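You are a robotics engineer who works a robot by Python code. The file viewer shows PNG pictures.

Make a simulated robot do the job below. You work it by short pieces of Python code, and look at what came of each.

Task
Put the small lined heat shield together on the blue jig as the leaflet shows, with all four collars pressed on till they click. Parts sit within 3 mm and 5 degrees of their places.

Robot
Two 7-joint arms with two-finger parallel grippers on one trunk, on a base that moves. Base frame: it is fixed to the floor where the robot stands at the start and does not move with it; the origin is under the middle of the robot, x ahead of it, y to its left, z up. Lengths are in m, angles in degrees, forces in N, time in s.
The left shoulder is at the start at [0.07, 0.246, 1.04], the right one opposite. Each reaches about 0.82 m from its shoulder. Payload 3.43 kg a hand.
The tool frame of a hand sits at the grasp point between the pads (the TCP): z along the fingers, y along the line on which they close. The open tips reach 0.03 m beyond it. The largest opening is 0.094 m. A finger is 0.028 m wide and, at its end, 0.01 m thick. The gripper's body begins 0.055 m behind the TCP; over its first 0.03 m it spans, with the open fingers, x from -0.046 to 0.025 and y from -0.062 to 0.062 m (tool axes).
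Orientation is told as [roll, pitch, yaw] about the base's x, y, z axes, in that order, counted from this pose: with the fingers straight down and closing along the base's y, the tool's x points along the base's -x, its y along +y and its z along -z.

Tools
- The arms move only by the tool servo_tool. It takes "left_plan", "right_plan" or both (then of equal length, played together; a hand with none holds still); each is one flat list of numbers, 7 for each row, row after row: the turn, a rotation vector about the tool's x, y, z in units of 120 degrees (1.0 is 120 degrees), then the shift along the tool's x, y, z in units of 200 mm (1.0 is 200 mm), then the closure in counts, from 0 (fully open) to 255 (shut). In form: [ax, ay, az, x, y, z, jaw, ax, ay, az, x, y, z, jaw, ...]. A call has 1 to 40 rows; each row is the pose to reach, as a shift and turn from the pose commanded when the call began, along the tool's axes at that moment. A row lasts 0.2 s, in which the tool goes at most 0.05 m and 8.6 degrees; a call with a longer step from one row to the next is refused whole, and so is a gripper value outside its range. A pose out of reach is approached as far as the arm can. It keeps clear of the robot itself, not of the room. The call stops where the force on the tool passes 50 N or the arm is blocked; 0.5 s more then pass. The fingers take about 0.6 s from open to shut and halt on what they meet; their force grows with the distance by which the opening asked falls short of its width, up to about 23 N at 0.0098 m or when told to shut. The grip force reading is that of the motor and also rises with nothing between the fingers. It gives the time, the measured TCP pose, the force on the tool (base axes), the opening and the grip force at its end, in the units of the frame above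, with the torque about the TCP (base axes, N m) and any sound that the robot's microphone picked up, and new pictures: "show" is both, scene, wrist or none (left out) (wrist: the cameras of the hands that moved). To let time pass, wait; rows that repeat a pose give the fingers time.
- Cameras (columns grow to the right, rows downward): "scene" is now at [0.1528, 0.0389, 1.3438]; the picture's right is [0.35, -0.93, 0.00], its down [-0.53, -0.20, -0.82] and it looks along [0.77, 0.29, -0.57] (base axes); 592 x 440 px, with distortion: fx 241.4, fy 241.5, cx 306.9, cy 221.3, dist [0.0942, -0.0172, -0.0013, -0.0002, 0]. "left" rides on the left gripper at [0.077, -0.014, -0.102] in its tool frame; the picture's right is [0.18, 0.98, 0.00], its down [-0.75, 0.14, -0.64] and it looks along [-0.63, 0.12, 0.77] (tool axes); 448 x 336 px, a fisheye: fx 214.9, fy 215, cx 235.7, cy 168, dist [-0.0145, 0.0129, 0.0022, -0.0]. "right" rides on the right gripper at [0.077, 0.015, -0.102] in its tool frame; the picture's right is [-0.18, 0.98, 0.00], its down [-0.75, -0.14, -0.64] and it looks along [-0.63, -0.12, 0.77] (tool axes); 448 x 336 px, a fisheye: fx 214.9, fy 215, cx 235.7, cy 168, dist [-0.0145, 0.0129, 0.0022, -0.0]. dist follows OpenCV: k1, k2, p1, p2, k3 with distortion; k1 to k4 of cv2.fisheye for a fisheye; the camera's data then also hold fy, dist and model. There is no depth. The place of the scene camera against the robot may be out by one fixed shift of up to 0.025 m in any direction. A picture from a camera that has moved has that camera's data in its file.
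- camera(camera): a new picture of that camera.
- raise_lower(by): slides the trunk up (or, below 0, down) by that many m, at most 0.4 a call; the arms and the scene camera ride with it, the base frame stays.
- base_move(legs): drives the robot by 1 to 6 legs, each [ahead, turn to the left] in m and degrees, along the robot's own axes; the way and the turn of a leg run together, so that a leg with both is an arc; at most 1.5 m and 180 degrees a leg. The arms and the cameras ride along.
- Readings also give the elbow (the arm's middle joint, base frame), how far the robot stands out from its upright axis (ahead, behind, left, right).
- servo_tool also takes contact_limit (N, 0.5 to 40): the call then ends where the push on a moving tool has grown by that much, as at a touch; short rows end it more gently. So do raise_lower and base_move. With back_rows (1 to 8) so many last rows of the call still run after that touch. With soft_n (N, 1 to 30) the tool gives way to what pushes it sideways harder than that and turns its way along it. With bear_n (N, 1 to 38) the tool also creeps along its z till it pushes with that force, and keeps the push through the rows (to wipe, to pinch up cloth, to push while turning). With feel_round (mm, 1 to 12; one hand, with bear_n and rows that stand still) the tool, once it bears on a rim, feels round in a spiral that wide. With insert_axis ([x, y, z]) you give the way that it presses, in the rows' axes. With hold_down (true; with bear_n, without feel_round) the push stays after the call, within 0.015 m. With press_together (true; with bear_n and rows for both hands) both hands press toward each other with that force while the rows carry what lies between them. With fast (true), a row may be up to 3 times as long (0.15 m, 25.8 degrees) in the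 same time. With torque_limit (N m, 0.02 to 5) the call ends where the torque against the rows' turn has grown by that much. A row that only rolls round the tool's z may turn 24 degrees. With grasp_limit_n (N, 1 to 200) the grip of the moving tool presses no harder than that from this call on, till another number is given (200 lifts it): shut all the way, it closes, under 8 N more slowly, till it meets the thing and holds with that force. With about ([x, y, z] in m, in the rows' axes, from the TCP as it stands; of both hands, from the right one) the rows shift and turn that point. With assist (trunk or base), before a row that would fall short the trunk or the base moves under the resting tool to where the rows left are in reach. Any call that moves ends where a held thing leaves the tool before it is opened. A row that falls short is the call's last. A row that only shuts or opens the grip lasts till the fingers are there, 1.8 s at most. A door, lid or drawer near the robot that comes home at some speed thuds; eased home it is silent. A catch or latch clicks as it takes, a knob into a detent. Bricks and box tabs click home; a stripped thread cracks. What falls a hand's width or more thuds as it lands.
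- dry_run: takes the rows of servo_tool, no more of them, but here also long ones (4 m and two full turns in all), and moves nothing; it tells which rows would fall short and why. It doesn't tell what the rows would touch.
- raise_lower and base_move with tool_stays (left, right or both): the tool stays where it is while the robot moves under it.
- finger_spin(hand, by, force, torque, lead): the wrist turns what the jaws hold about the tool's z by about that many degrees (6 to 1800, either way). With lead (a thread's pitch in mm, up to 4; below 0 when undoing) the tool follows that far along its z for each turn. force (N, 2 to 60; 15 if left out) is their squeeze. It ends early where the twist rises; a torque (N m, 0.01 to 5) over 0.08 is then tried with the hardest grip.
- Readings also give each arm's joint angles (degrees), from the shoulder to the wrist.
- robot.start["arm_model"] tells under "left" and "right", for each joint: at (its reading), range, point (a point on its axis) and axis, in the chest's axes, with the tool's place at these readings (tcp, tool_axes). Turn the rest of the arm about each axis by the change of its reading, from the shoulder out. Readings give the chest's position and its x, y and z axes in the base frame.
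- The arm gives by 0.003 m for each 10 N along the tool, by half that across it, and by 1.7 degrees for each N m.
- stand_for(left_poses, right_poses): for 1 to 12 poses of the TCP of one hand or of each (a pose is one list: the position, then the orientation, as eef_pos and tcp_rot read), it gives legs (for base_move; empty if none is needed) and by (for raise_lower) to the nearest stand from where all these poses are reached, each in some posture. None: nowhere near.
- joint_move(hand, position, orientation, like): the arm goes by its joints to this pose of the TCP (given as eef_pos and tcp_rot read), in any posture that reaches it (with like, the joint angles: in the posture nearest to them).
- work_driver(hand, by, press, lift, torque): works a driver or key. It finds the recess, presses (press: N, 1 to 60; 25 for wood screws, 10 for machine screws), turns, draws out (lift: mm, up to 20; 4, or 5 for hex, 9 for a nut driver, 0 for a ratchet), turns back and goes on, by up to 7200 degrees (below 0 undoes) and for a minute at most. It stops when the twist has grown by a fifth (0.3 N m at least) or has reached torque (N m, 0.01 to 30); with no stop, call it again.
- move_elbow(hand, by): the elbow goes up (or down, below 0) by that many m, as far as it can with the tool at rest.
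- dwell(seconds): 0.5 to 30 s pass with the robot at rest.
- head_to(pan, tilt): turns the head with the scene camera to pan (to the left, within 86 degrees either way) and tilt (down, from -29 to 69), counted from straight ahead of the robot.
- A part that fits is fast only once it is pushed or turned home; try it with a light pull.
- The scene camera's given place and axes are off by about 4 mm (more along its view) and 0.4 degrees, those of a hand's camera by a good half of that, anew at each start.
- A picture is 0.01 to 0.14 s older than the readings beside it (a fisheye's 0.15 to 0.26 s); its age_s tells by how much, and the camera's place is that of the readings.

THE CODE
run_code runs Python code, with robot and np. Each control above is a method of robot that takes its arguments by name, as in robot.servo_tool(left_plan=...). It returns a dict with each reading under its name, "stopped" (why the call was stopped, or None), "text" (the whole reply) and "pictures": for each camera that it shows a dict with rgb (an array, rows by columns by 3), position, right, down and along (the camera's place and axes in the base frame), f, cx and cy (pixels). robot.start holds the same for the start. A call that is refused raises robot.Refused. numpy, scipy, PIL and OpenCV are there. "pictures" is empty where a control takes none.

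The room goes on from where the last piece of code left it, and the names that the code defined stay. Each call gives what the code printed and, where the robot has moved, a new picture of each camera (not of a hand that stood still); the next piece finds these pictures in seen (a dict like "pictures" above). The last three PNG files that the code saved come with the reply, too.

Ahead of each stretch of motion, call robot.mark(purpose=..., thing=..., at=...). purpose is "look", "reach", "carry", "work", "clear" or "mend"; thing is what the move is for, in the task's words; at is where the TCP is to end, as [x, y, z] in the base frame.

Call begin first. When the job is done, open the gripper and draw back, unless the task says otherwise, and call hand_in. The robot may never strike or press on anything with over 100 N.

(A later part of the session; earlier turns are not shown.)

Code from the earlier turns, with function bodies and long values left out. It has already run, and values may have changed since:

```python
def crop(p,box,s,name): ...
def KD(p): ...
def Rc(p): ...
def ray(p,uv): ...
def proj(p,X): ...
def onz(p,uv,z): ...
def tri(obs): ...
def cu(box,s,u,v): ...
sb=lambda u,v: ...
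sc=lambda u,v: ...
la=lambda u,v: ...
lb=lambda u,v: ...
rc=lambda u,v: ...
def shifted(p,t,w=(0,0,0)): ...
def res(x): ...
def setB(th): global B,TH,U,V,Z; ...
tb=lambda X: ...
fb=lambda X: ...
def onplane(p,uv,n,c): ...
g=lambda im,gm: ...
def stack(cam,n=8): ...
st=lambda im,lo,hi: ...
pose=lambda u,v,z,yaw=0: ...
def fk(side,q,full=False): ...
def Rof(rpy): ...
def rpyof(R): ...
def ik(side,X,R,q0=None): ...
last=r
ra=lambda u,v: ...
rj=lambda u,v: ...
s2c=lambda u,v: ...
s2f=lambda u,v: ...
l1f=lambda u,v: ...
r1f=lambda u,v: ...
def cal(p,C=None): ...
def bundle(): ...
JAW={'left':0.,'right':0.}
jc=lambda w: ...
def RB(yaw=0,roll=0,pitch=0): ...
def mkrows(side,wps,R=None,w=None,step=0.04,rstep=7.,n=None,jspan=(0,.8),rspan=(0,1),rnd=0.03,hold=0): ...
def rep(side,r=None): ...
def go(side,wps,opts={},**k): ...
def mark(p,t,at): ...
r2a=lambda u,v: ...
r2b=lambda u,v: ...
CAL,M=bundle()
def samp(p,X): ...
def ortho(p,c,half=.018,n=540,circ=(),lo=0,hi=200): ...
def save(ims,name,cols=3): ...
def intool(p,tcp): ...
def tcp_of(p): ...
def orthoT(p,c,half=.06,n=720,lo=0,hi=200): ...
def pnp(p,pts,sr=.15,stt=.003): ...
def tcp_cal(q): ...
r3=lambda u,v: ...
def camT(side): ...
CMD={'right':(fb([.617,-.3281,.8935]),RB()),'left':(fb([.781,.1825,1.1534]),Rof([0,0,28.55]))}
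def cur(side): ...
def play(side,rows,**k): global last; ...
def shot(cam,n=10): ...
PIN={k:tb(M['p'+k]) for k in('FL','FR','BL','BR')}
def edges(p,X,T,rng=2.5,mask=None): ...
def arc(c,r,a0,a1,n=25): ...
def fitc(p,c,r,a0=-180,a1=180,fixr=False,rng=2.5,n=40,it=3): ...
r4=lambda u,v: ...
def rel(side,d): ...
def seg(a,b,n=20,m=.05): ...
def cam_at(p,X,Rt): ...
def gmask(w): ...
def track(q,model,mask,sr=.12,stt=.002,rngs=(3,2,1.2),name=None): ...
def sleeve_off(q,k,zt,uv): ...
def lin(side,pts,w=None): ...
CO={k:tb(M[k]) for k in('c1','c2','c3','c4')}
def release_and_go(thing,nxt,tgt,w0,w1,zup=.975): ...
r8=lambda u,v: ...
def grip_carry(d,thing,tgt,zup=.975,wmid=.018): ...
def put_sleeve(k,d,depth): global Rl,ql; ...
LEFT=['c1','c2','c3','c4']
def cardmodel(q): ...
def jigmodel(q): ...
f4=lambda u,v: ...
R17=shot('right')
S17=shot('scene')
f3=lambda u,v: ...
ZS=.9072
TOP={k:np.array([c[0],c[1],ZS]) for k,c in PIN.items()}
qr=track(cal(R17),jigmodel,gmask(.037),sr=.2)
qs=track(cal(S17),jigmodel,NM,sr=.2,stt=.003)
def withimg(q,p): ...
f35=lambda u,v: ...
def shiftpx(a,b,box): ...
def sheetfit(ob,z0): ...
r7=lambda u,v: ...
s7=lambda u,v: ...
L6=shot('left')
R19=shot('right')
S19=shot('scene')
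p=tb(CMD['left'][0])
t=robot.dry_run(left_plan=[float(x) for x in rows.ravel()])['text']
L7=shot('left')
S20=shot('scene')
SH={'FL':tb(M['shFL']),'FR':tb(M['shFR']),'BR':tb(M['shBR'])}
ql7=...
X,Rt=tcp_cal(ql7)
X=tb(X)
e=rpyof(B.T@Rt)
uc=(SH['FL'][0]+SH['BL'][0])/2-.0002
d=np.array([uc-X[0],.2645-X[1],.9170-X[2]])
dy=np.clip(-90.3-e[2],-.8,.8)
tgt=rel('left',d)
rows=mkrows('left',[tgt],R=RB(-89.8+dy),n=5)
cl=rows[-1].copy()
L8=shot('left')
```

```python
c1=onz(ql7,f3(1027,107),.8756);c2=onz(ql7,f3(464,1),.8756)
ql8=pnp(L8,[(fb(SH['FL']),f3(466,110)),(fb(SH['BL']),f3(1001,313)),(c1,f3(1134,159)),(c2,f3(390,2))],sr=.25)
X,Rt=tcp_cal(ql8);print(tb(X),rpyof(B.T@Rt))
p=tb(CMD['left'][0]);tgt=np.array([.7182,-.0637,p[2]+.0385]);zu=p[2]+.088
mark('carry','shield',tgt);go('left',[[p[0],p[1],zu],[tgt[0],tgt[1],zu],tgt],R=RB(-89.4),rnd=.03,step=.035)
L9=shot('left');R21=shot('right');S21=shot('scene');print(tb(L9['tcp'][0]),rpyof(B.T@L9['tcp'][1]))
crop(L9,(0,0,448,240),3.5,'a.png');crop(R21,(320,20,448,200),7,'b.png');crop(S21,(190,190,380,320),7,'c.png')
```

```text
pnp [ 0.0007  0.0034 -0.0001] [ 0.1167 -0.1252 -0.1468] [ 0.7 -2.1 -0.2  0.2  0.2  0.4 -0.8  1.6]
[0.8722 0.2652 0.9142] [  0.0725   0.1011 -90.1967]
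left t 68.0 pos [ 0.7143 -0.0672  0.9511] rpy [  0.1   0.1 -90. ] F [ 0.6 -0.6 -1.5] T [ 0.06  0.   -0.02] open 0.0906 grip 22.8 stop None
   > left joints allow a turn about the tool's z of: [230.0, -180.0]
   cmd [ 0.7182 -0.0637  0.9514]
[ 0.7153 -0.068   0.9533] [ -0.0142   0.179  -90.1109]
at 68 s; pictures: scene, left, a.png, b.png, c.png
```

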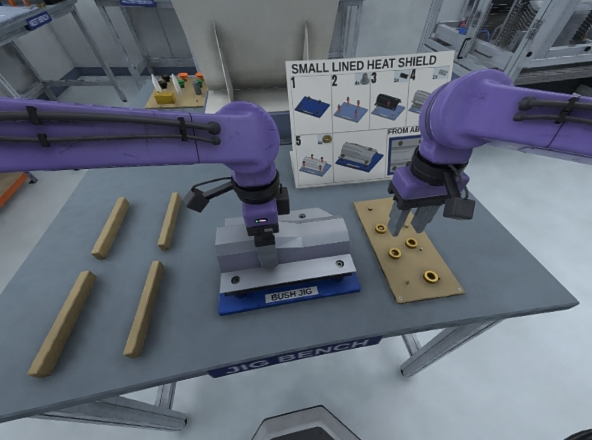

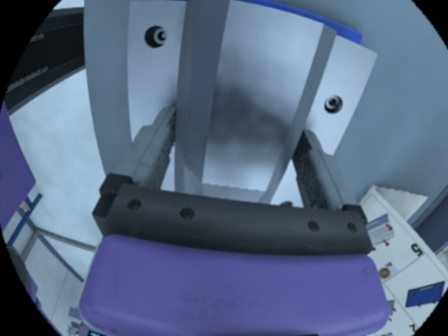

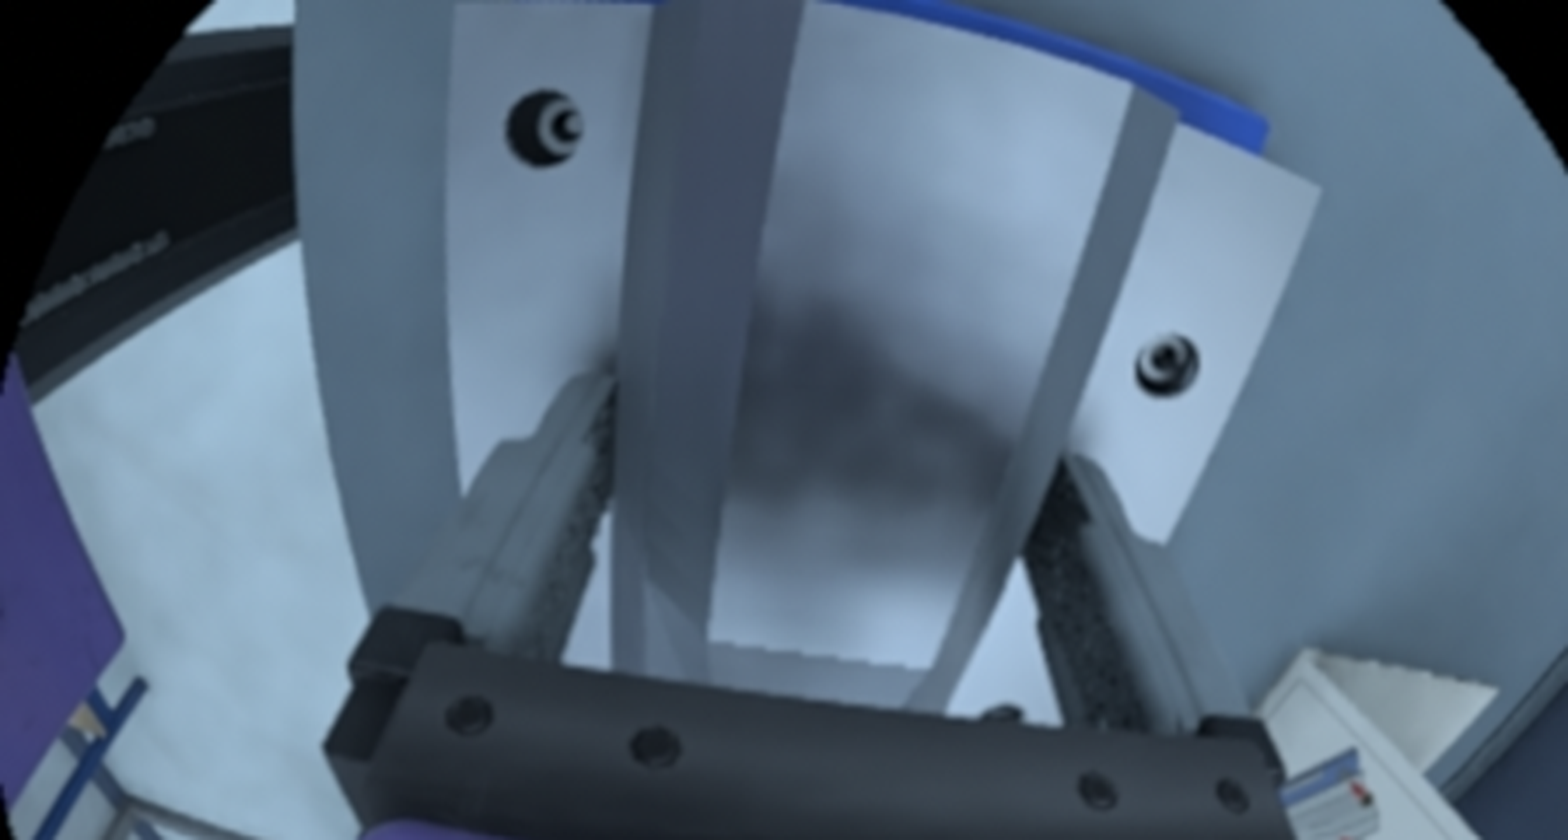

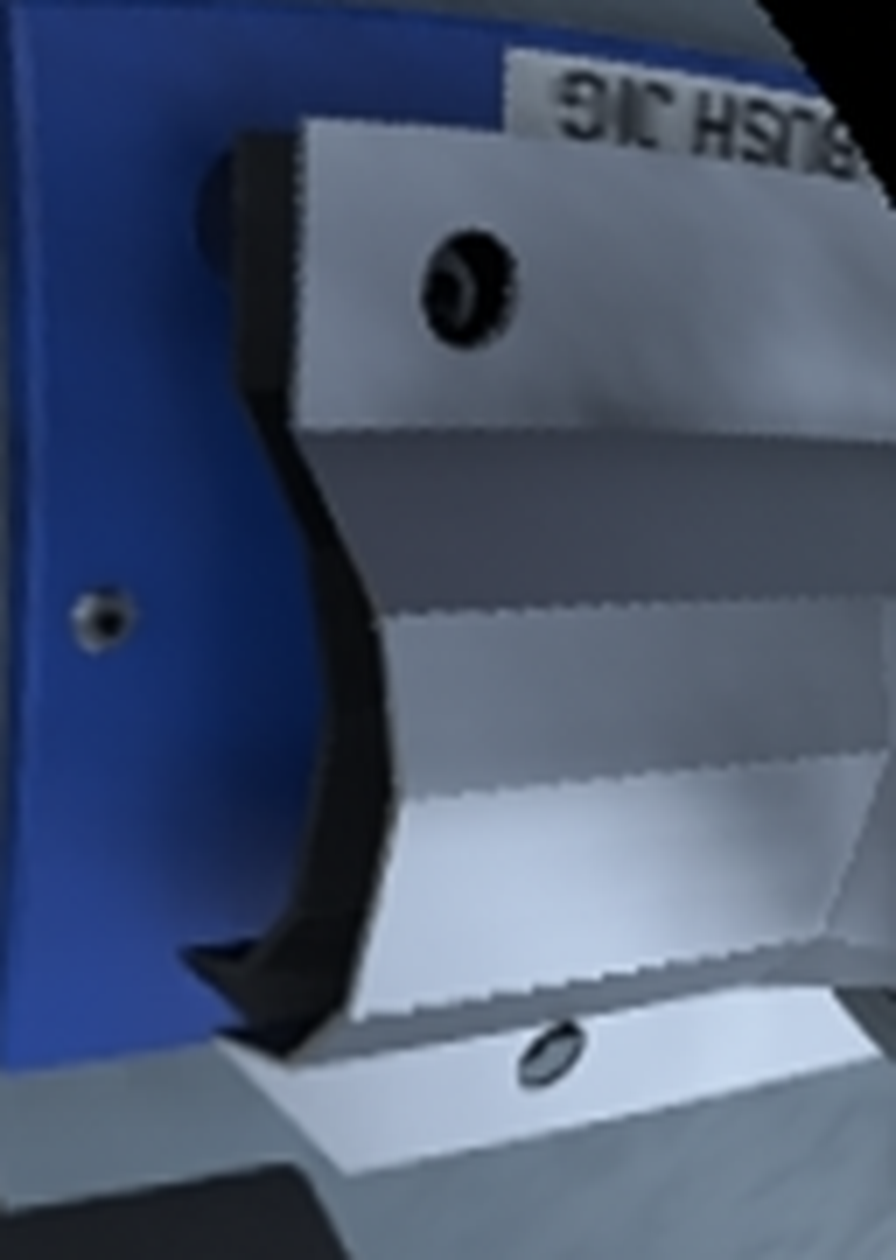

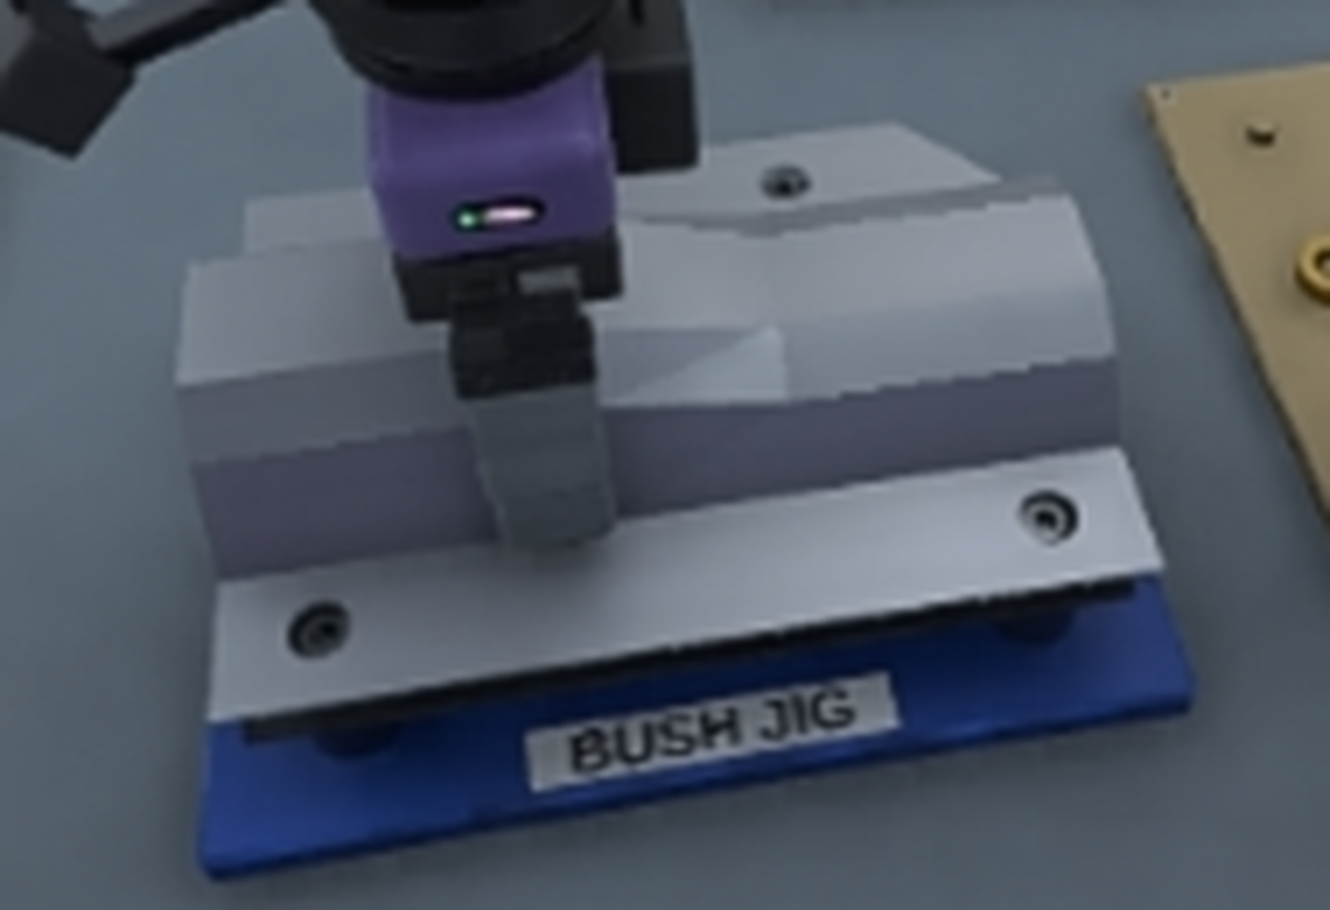

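```python
ql9=pnp(L9,[(fb(TOP['FL']),f35(567,125)),(fb(TOP['BL']),f35(1164,355))],sr=.1)
dr=shiftpx(R17,R21,(312,12,425,34));ds=shiftpx(S17,S21,(255,286,325,310));print(dr,ds)
x=sheetfit([(ql9,'FL',f35(544,128)),(ql9,'BL',f35(1168,365)),(qr,'FR',r7(470,289)-dr),(qr,'BR',r7(551,1054)-dr),(qs,'FL',s7(319,629)-ds),(qs,'FR',s7(1048,517)-ds),(qs,'BR',s7(786,182)-ds)],.007)
d=-x[:2];assert np.abs(d).max()<.004 and abs(x[5])<.012
depth=ZS+x[2]-.8935;print(depth)
mark('carry','shield',rel('left',[d[0],d[1],-depth]))
rows=lin('left',[[d[0],d[1],-z] for z in(.002,.005,.009,.013,.017,depth-.001,depth+.0005)])
rows[:,:3]=np.degrees(CMD['left'][1].T@np.array([0,0,-x[5]]))/120
play('left',rows,contact_limit=8)
L10=shot('left');R22=shot('right');S22=shot('scene');print(tb(L10['tcp'][0]),rpyof(B.T@L10['tcp'][1]))
crop(L10,(0,0,448,240),3.5,'a.png');crop(R22,(320,20,448,200),7,'b.png');crop(S22,(190,190,380,320),7,'c.png')
```

```text
pnp [-0.0009  0.0034  0.    ] [0.0106 0.0066 0.0214] [-0.1  0.1  0.1 -0.2]
[0.5244 0.246 ] [-0.0292  0.362 ]
sheet off [-0.0022 -0.0001  0.0066] rot [ 0.4724  0.1472 -0.0891] [ 0.3  0.2 -0.7 -0.  -0.3  0.3  0.1  1.1 -2.3  0.2  1.3  0.5 -0.1  0.5 -0.1  0.8  0.3]
   FL [-0.0021  0.      0.0073]
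   FR [-0.0024  0.      0.0057]
   BL [-0.0022 -0.0002  0.0067]
   BR [-0.0023 -0.0002  0.0058]
0.020265945841980382
left t 69.8 pos [ 0.7162 -0.0671  0.9327] rpy [  0.1   0.1 -90. ] F [1.  0.2 5.1] T [ 0.05  0.05 -0.02] open 0.0906 grip 23.5 stop None
   > left joints allow a turn about the tool's z of: [230.0, -180.0]
   cmd [ 0.7204 -0.0636  0.9306]
[ 0.718  -0.0666  0.935 ] [  0.01     0.0756 -90.1067]
at 70 s; pictures: scene, left, a.png, b.png, c.png
```

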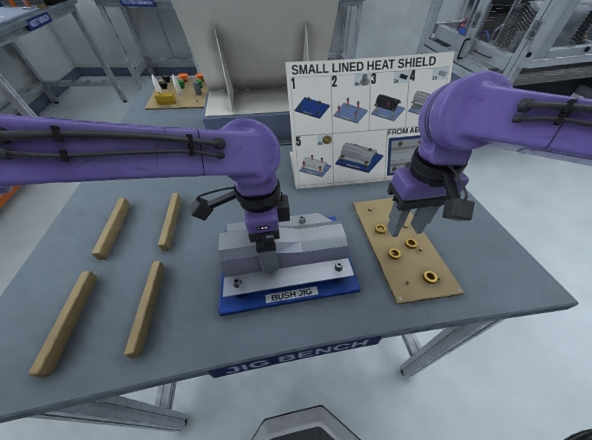

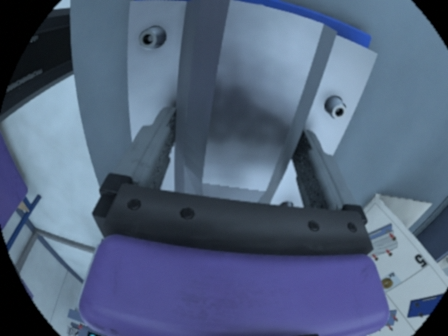

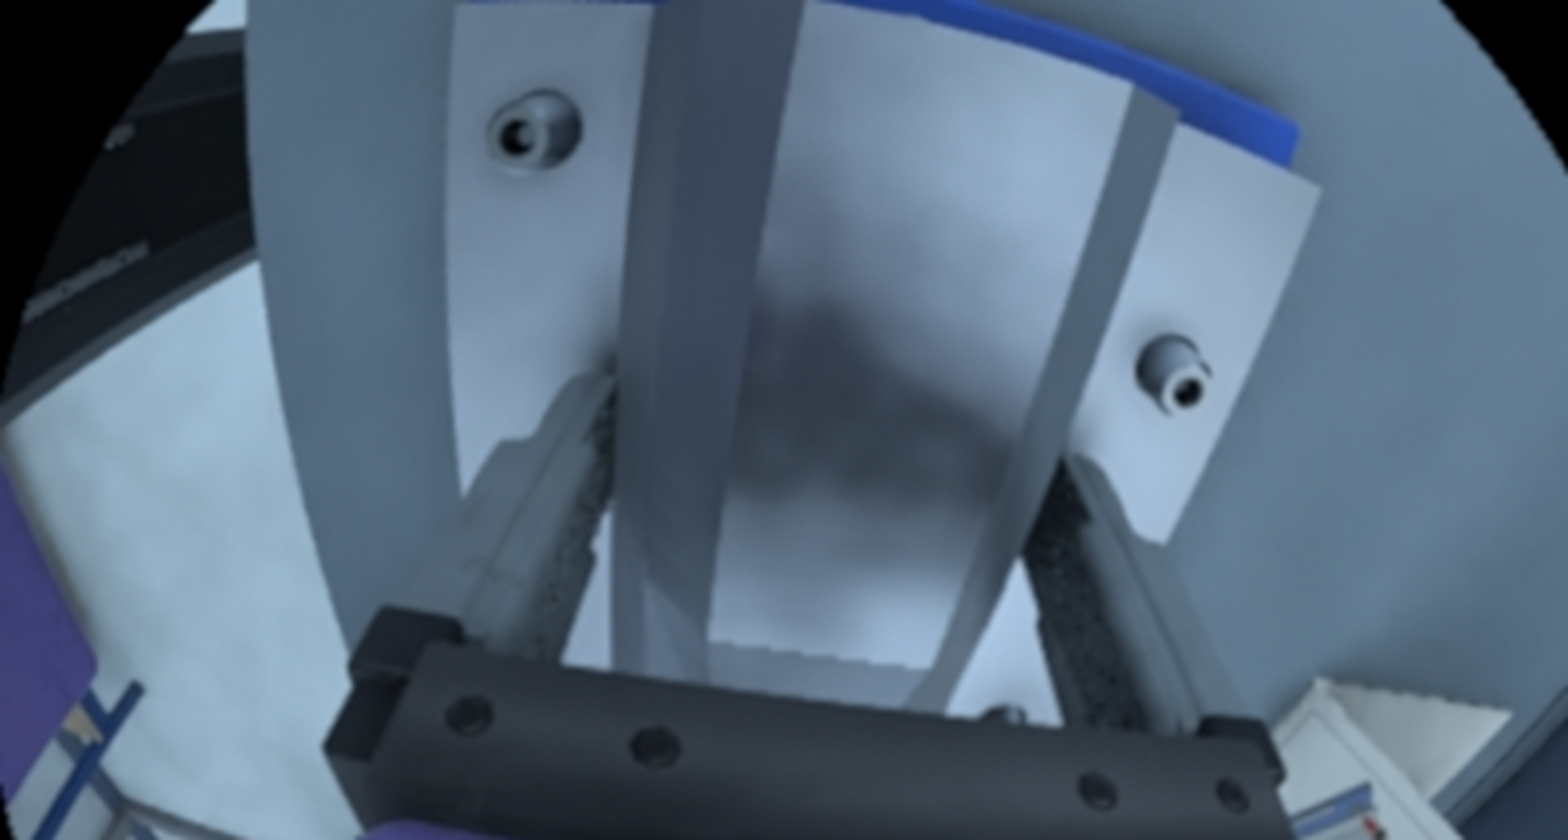

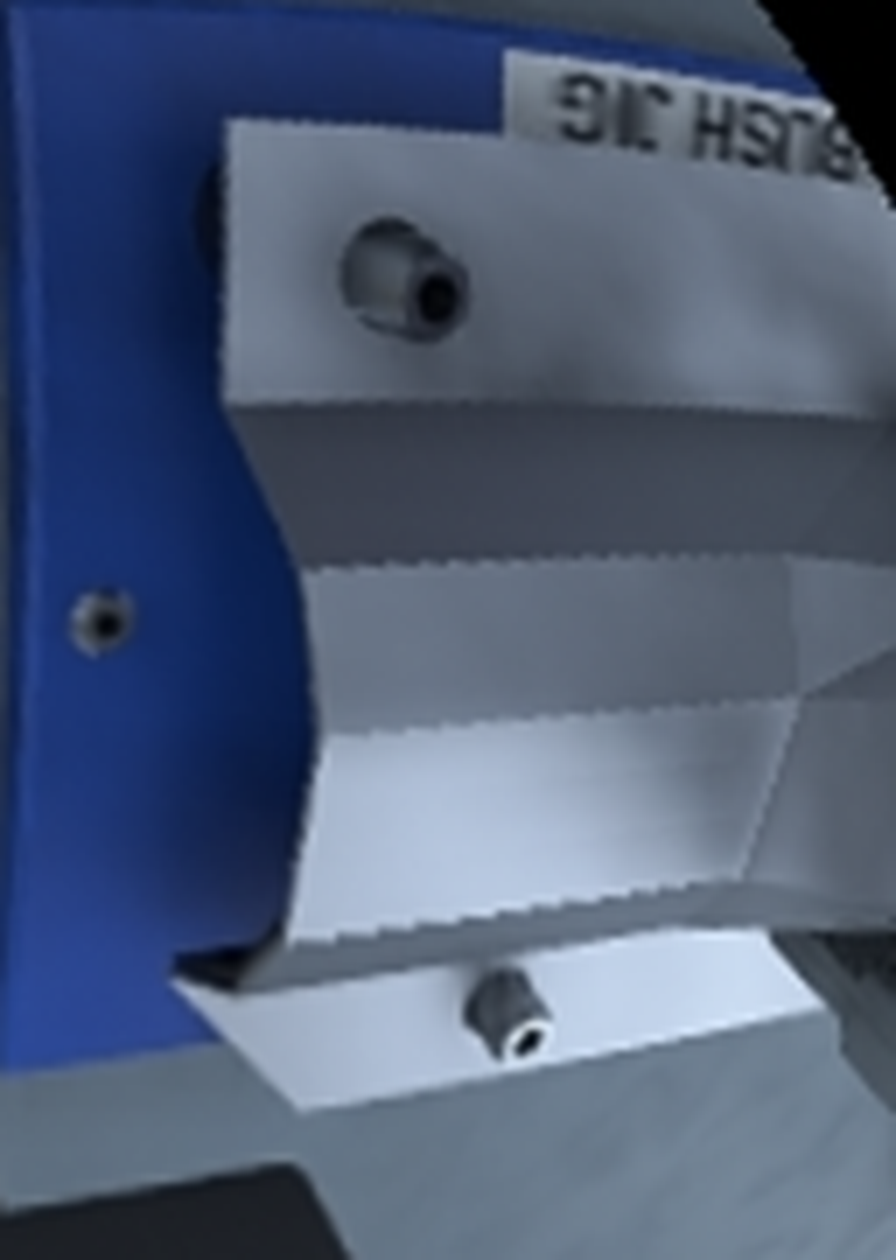

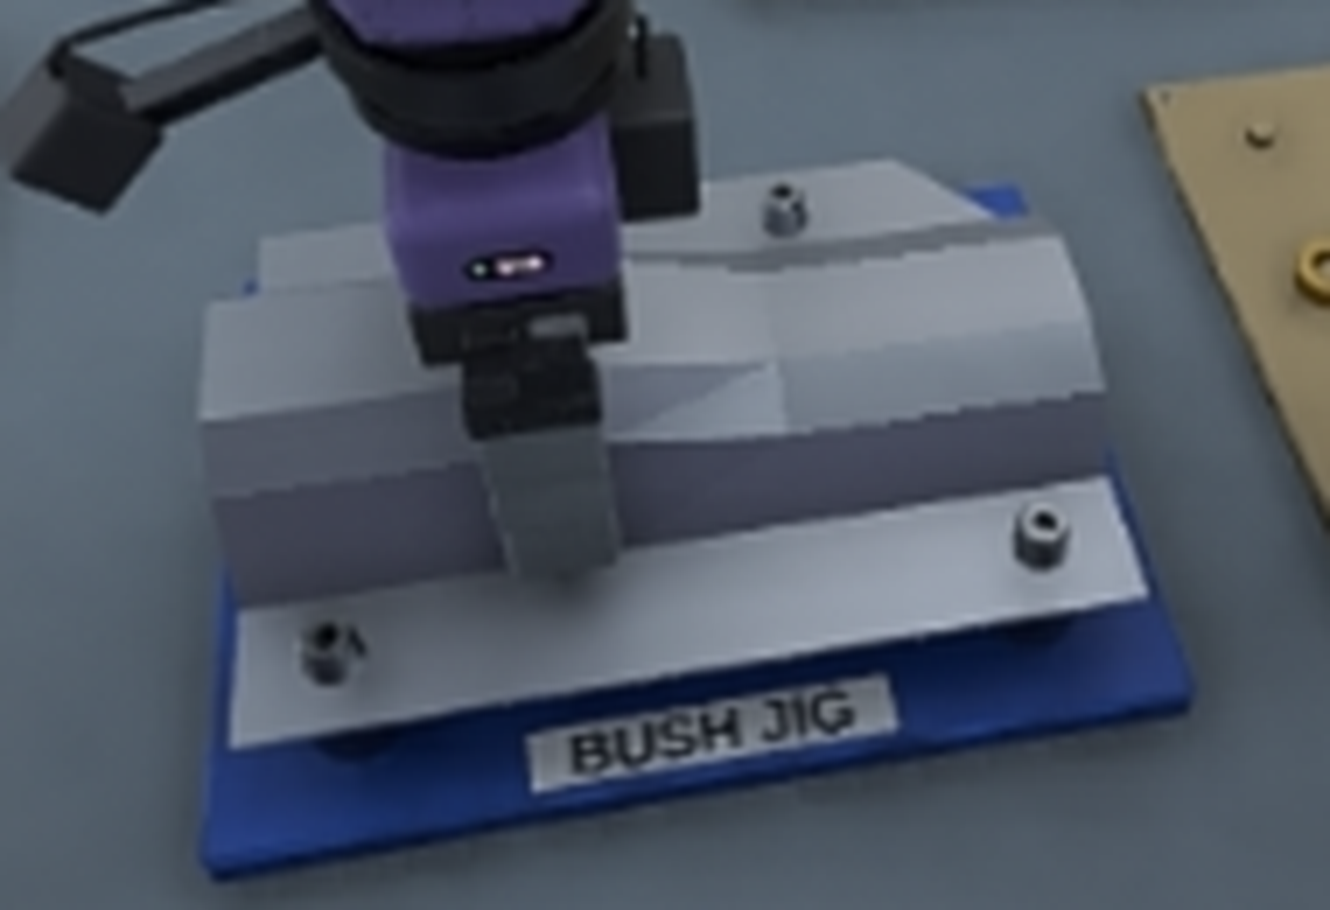

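```python
p=tb(CMD['left'][0]);tgt=[.72,.21,1.02]
Rp=RB(-89.4,roll=-30);print(tb(Rp[:,2]))
JAW['left']=0.;rows=mkrows('left',[[p[0],p[1],1.015],tgt],R=Rp,rnd=.035,rspan=(.35,1))
t=robot.dry_run(left_plan=[float(x) for x in rows.ravel()])['text'];print(t);assert 'every row' in t and tb(Rp[:,2])[1]<0
mark('clear','shield',tgt);play('left',lin('left',[[0,0,0]],w=.094));play('left',rows)
R23=shot('right');S23=shot('scene');L11=shot('left');q23=track(cal(R23),cardmodel,gmask(.037)|(np.arange(448)[None]>340).astype(np.uint8),sr=.05)
X=tb(tcp_cal(q23)[0]);print(X,tb(CMD['right'][0]),fitc(q23,CO['c2'],.0075))
CMD['right']=(fb([.6852,-.3285,.974]),RB())
tgt=[CO['c2'][0]+.0005,CO['c2'][1],.891];mark('reach','collar',tgt);go('right',[tgt],w=.036,n=6)
R24=shot('right');q24=track(cal(R24),cardmodel,gmask(.037),sr=.05,name='a.png');X=tb(tcp_cal(q24)[0]);print(X,fitc(q24,CO['c2'],.0075),fitc(q24,CO['c2']-[0,0,.0008],.0123,100,260))
crop(R24,(180,80,300,180),10,'b.png');crop(S23,(190,190,380,320),6,'c.png')
```

```text
[ 0.    -0.5   -0.866]
every row is in reach
left t 71.2 pos [ 0.7163 -0.0673  0.9326] rpy [  0.1   0.1 -90. ] F [ 0.3 -0.4 -0.5] T [-0.   -0.01 -0.03] open 0.0941 grip 0.0 stop None
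   > left_mean force: [-0.11, -0.18, 0.32]
   > right_mean force: [0.11, -0.27, -0.31]
   > left joints allow a turn about the tool's z of: [230.0, -180.0]
   cmd [ 0.7204 -0.0636  0.9306]
left t 74.0 pos [0.7203 0.2069 1.0194] rpy [ -0.2 -30.  -90.1] F [-0.2 -1.2 -0.7] T [-0.02 -0.01  0.02] open 0.0941 grip 0.1 stop None
   > left joints allow a turn about the tool's z of: [150.0, -220.0]
   cmd [0.72 0.21 1.02]
track [-0.0003  0.0018 -0.001 ] [-0.02  0.   -0.  ] 75 med px 0.2 tcp [ 0.6851 -0.3268  0.9739]
[ 0.6851 -0.3268  0.9739] [ 0.685 -0.331  0.975] (array([ 0.6851, -0.3318,  0.8628]), np.float64(0.00765), 40, 0.11)
right t 75.5 pos [ 0.6853 -0.3347  0.8907] rpy [0.1 0.  0.1] F [0.2 0.6 0.2] T [ 0.    0.   -0.01] open 0.0371 grip 0.1 stop None
   > right joints allow a turn about the tool's z of: [180.0, -260.0]
   cmd [ 0.685  -0.3317  0.891 ]
track [-0.0006 -0.0002 -0.0001] [-0.05 -0.07 -0.06] 97 med px 0.17 tcp [ 0.6851 -0.3317  0.8917]
[ 0.6851 -0.3317  0.8917] (array([ 0.6851, -0.3314,  0.8628]), np.float64(0.00767), 40, 0.18) (array([ 0.6849, -0.3318,  0.862 ]), np.float64(0.01245), 40, 0.04)
at 75 s; pictures: scene, right, left, a.png, b.png, c.png
```

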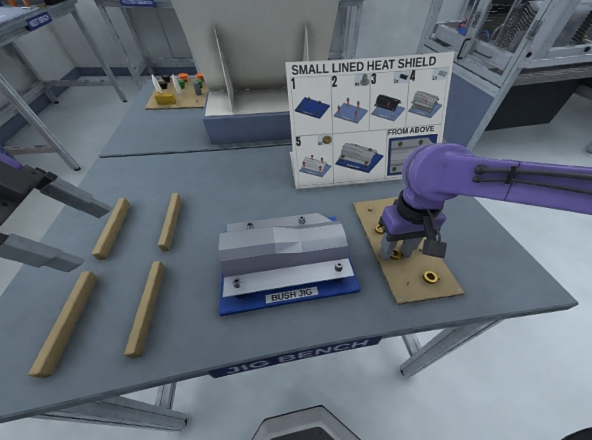

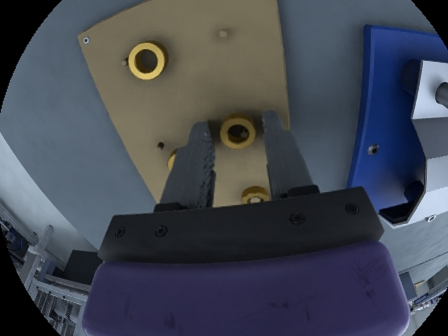

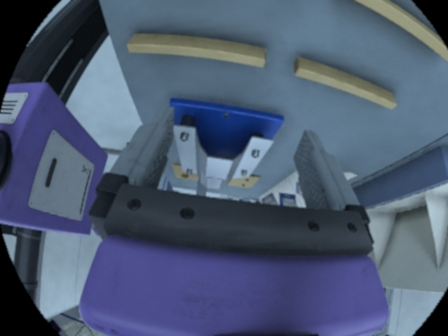

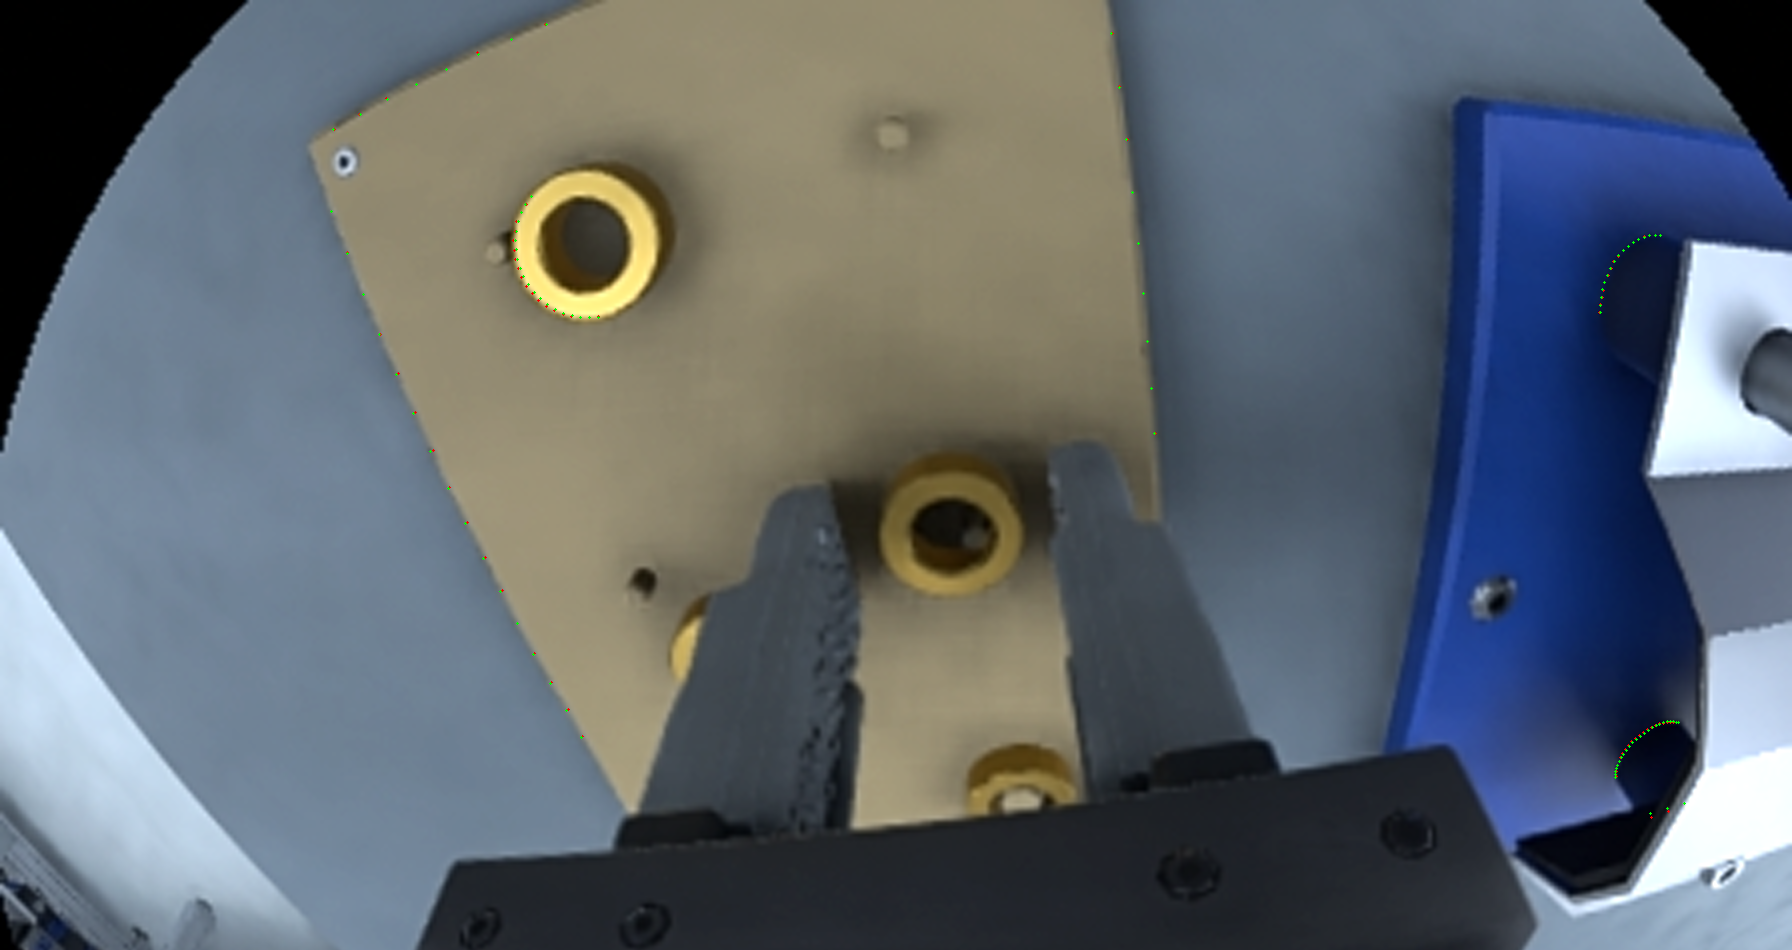

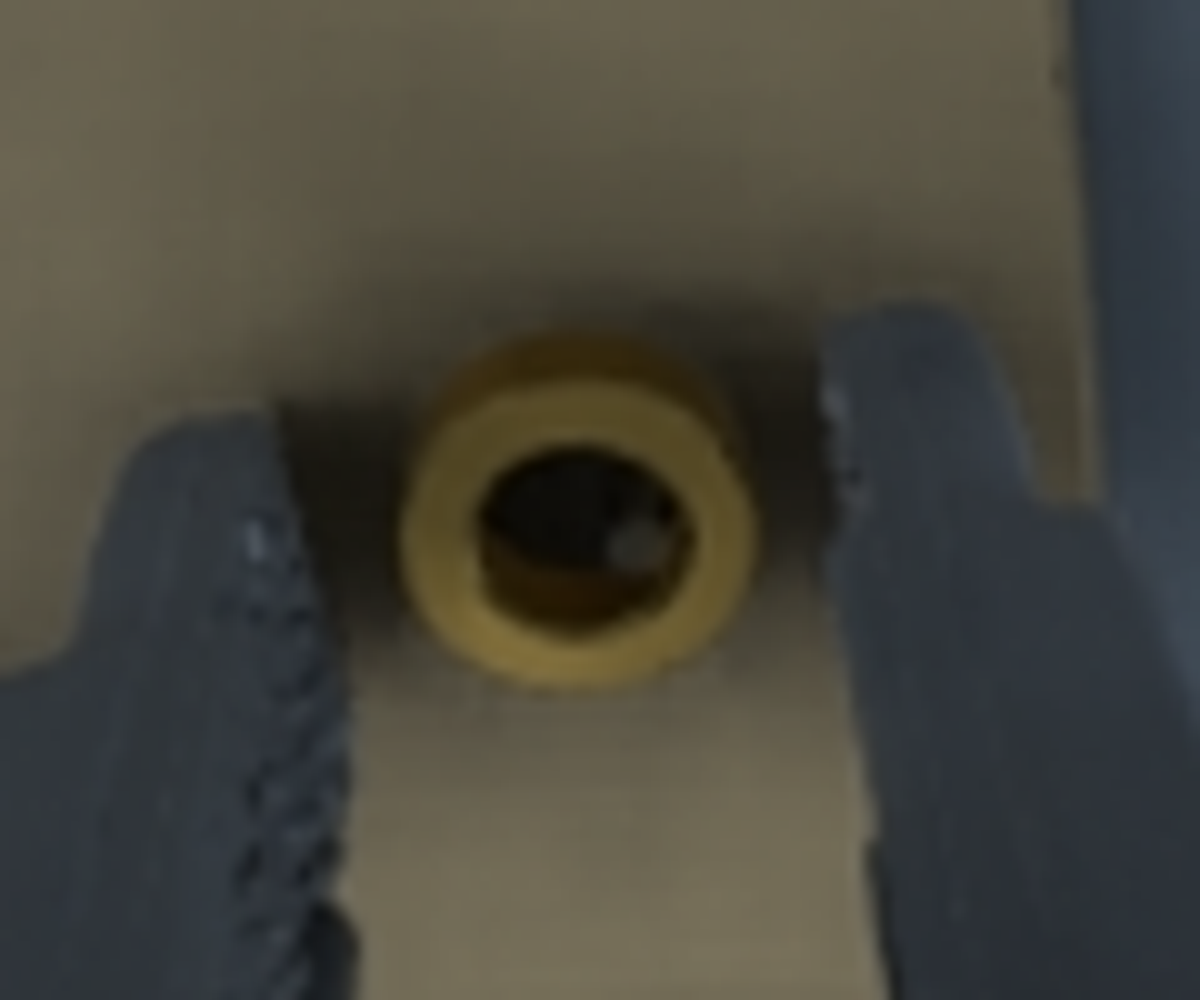

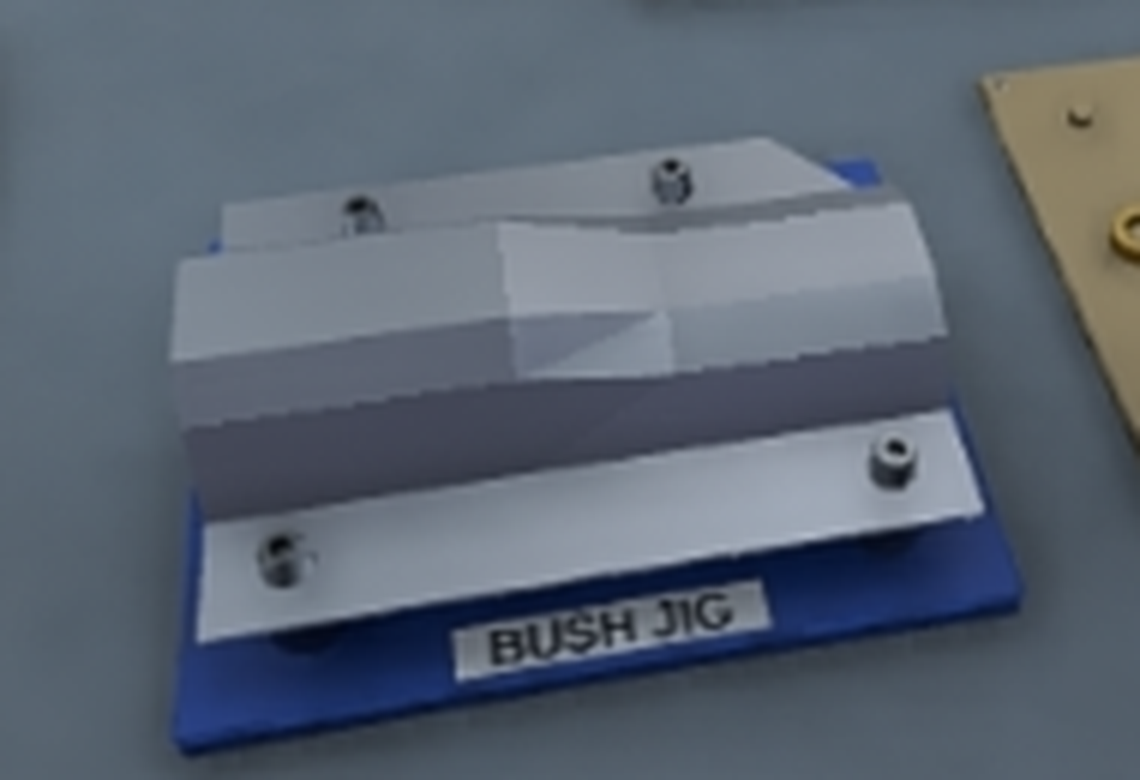

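```python
CMD['right']=(fb(X),RB());d=np.array([0,.0003,.8884-X[2]])
def grip_collar(k,d):
    global zc,UVC,Rg,qg
    mark('reach','collar',rel('right',d));play('right',np.vstack([lin('right',[d],w=.030),lin('right',[d],w=0)]))
    Rg=shot('right');LEFT.remove(k);qg=track(cal(Rg),cardmodel,gmask(.026),sr=.05);Xg=tb(tcp_cal(qg)[0]);zc=Xg[2]-.8628
    f=fitc(qg,CO[k],.0075);UVC=proj(qg,fb(f[0]));print('zc',zc,f,'in hand',f[0]-Xg)
    assert .021<last['right_opening']<.027
grip_collar('c2',d)
p=tb(CMD['right'][0]);tgt=[PIN['FL'][0],PIN['FL'][1]-.0012,.9455];mark('carry','collar',tgt);go('right',[[p[0],p[1],.98],[tgt[0],tgt[1],.98],tgt],rnd=.04)
R25=shot('right');L12=shot('left');S25=shot('scene');print(tb(R25['tcp'][0]))
crop(R25,(0,0,448,240),3.5,'a.png');crop(R25,(190,80,290,180),10,'b.png');crop(L12,(160,90,240,170),10,'c.png')
```

```text
right t 76.1 pos [ 0.6862 -0.3329  0.8892] rpy [ 0.1 -0.1  0.1] F [-1.3 -0.9  6.7] T [-0.01 -0.02  0.02] open 0.0236 grip 23.2 stop None
   > right joints allow a turn about the tool's z of: [180.0, -260.0]
   cmd [ 0.6851 -0.3314  0.8884]
track [-0.0013 -0.0001 -0.0019] [-0.01 -0.17 -0.08] 101 med px 0.2 tcp [ 0.6847 -0.3313  0.8887]
zc 0.025858860427916852 (array([ 0.6852, -0.3317,  0.8628]), np.float64(0.00783), 38, 0.06) in hand [ 0.0004 -0.0004 -0.0259]
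right t 79.5 pos [ 0.6536 -0.0076  0.9446] rpy [0.  0.  0.1] F [ 0.5  0.1 -0.1] T [-0.05 -0.02  0.  ] open 0.0236 grip 23.4 stop None
   > right joints allow a turn about the tool's z of: [110.0, -330.0]
   cmd [ 0.6515 -0.0048  0.9455]
[ 0.6521 -0.0045  0.9465]
at 80 s; pictures: scene, right, a.png, b.png, c.png
```

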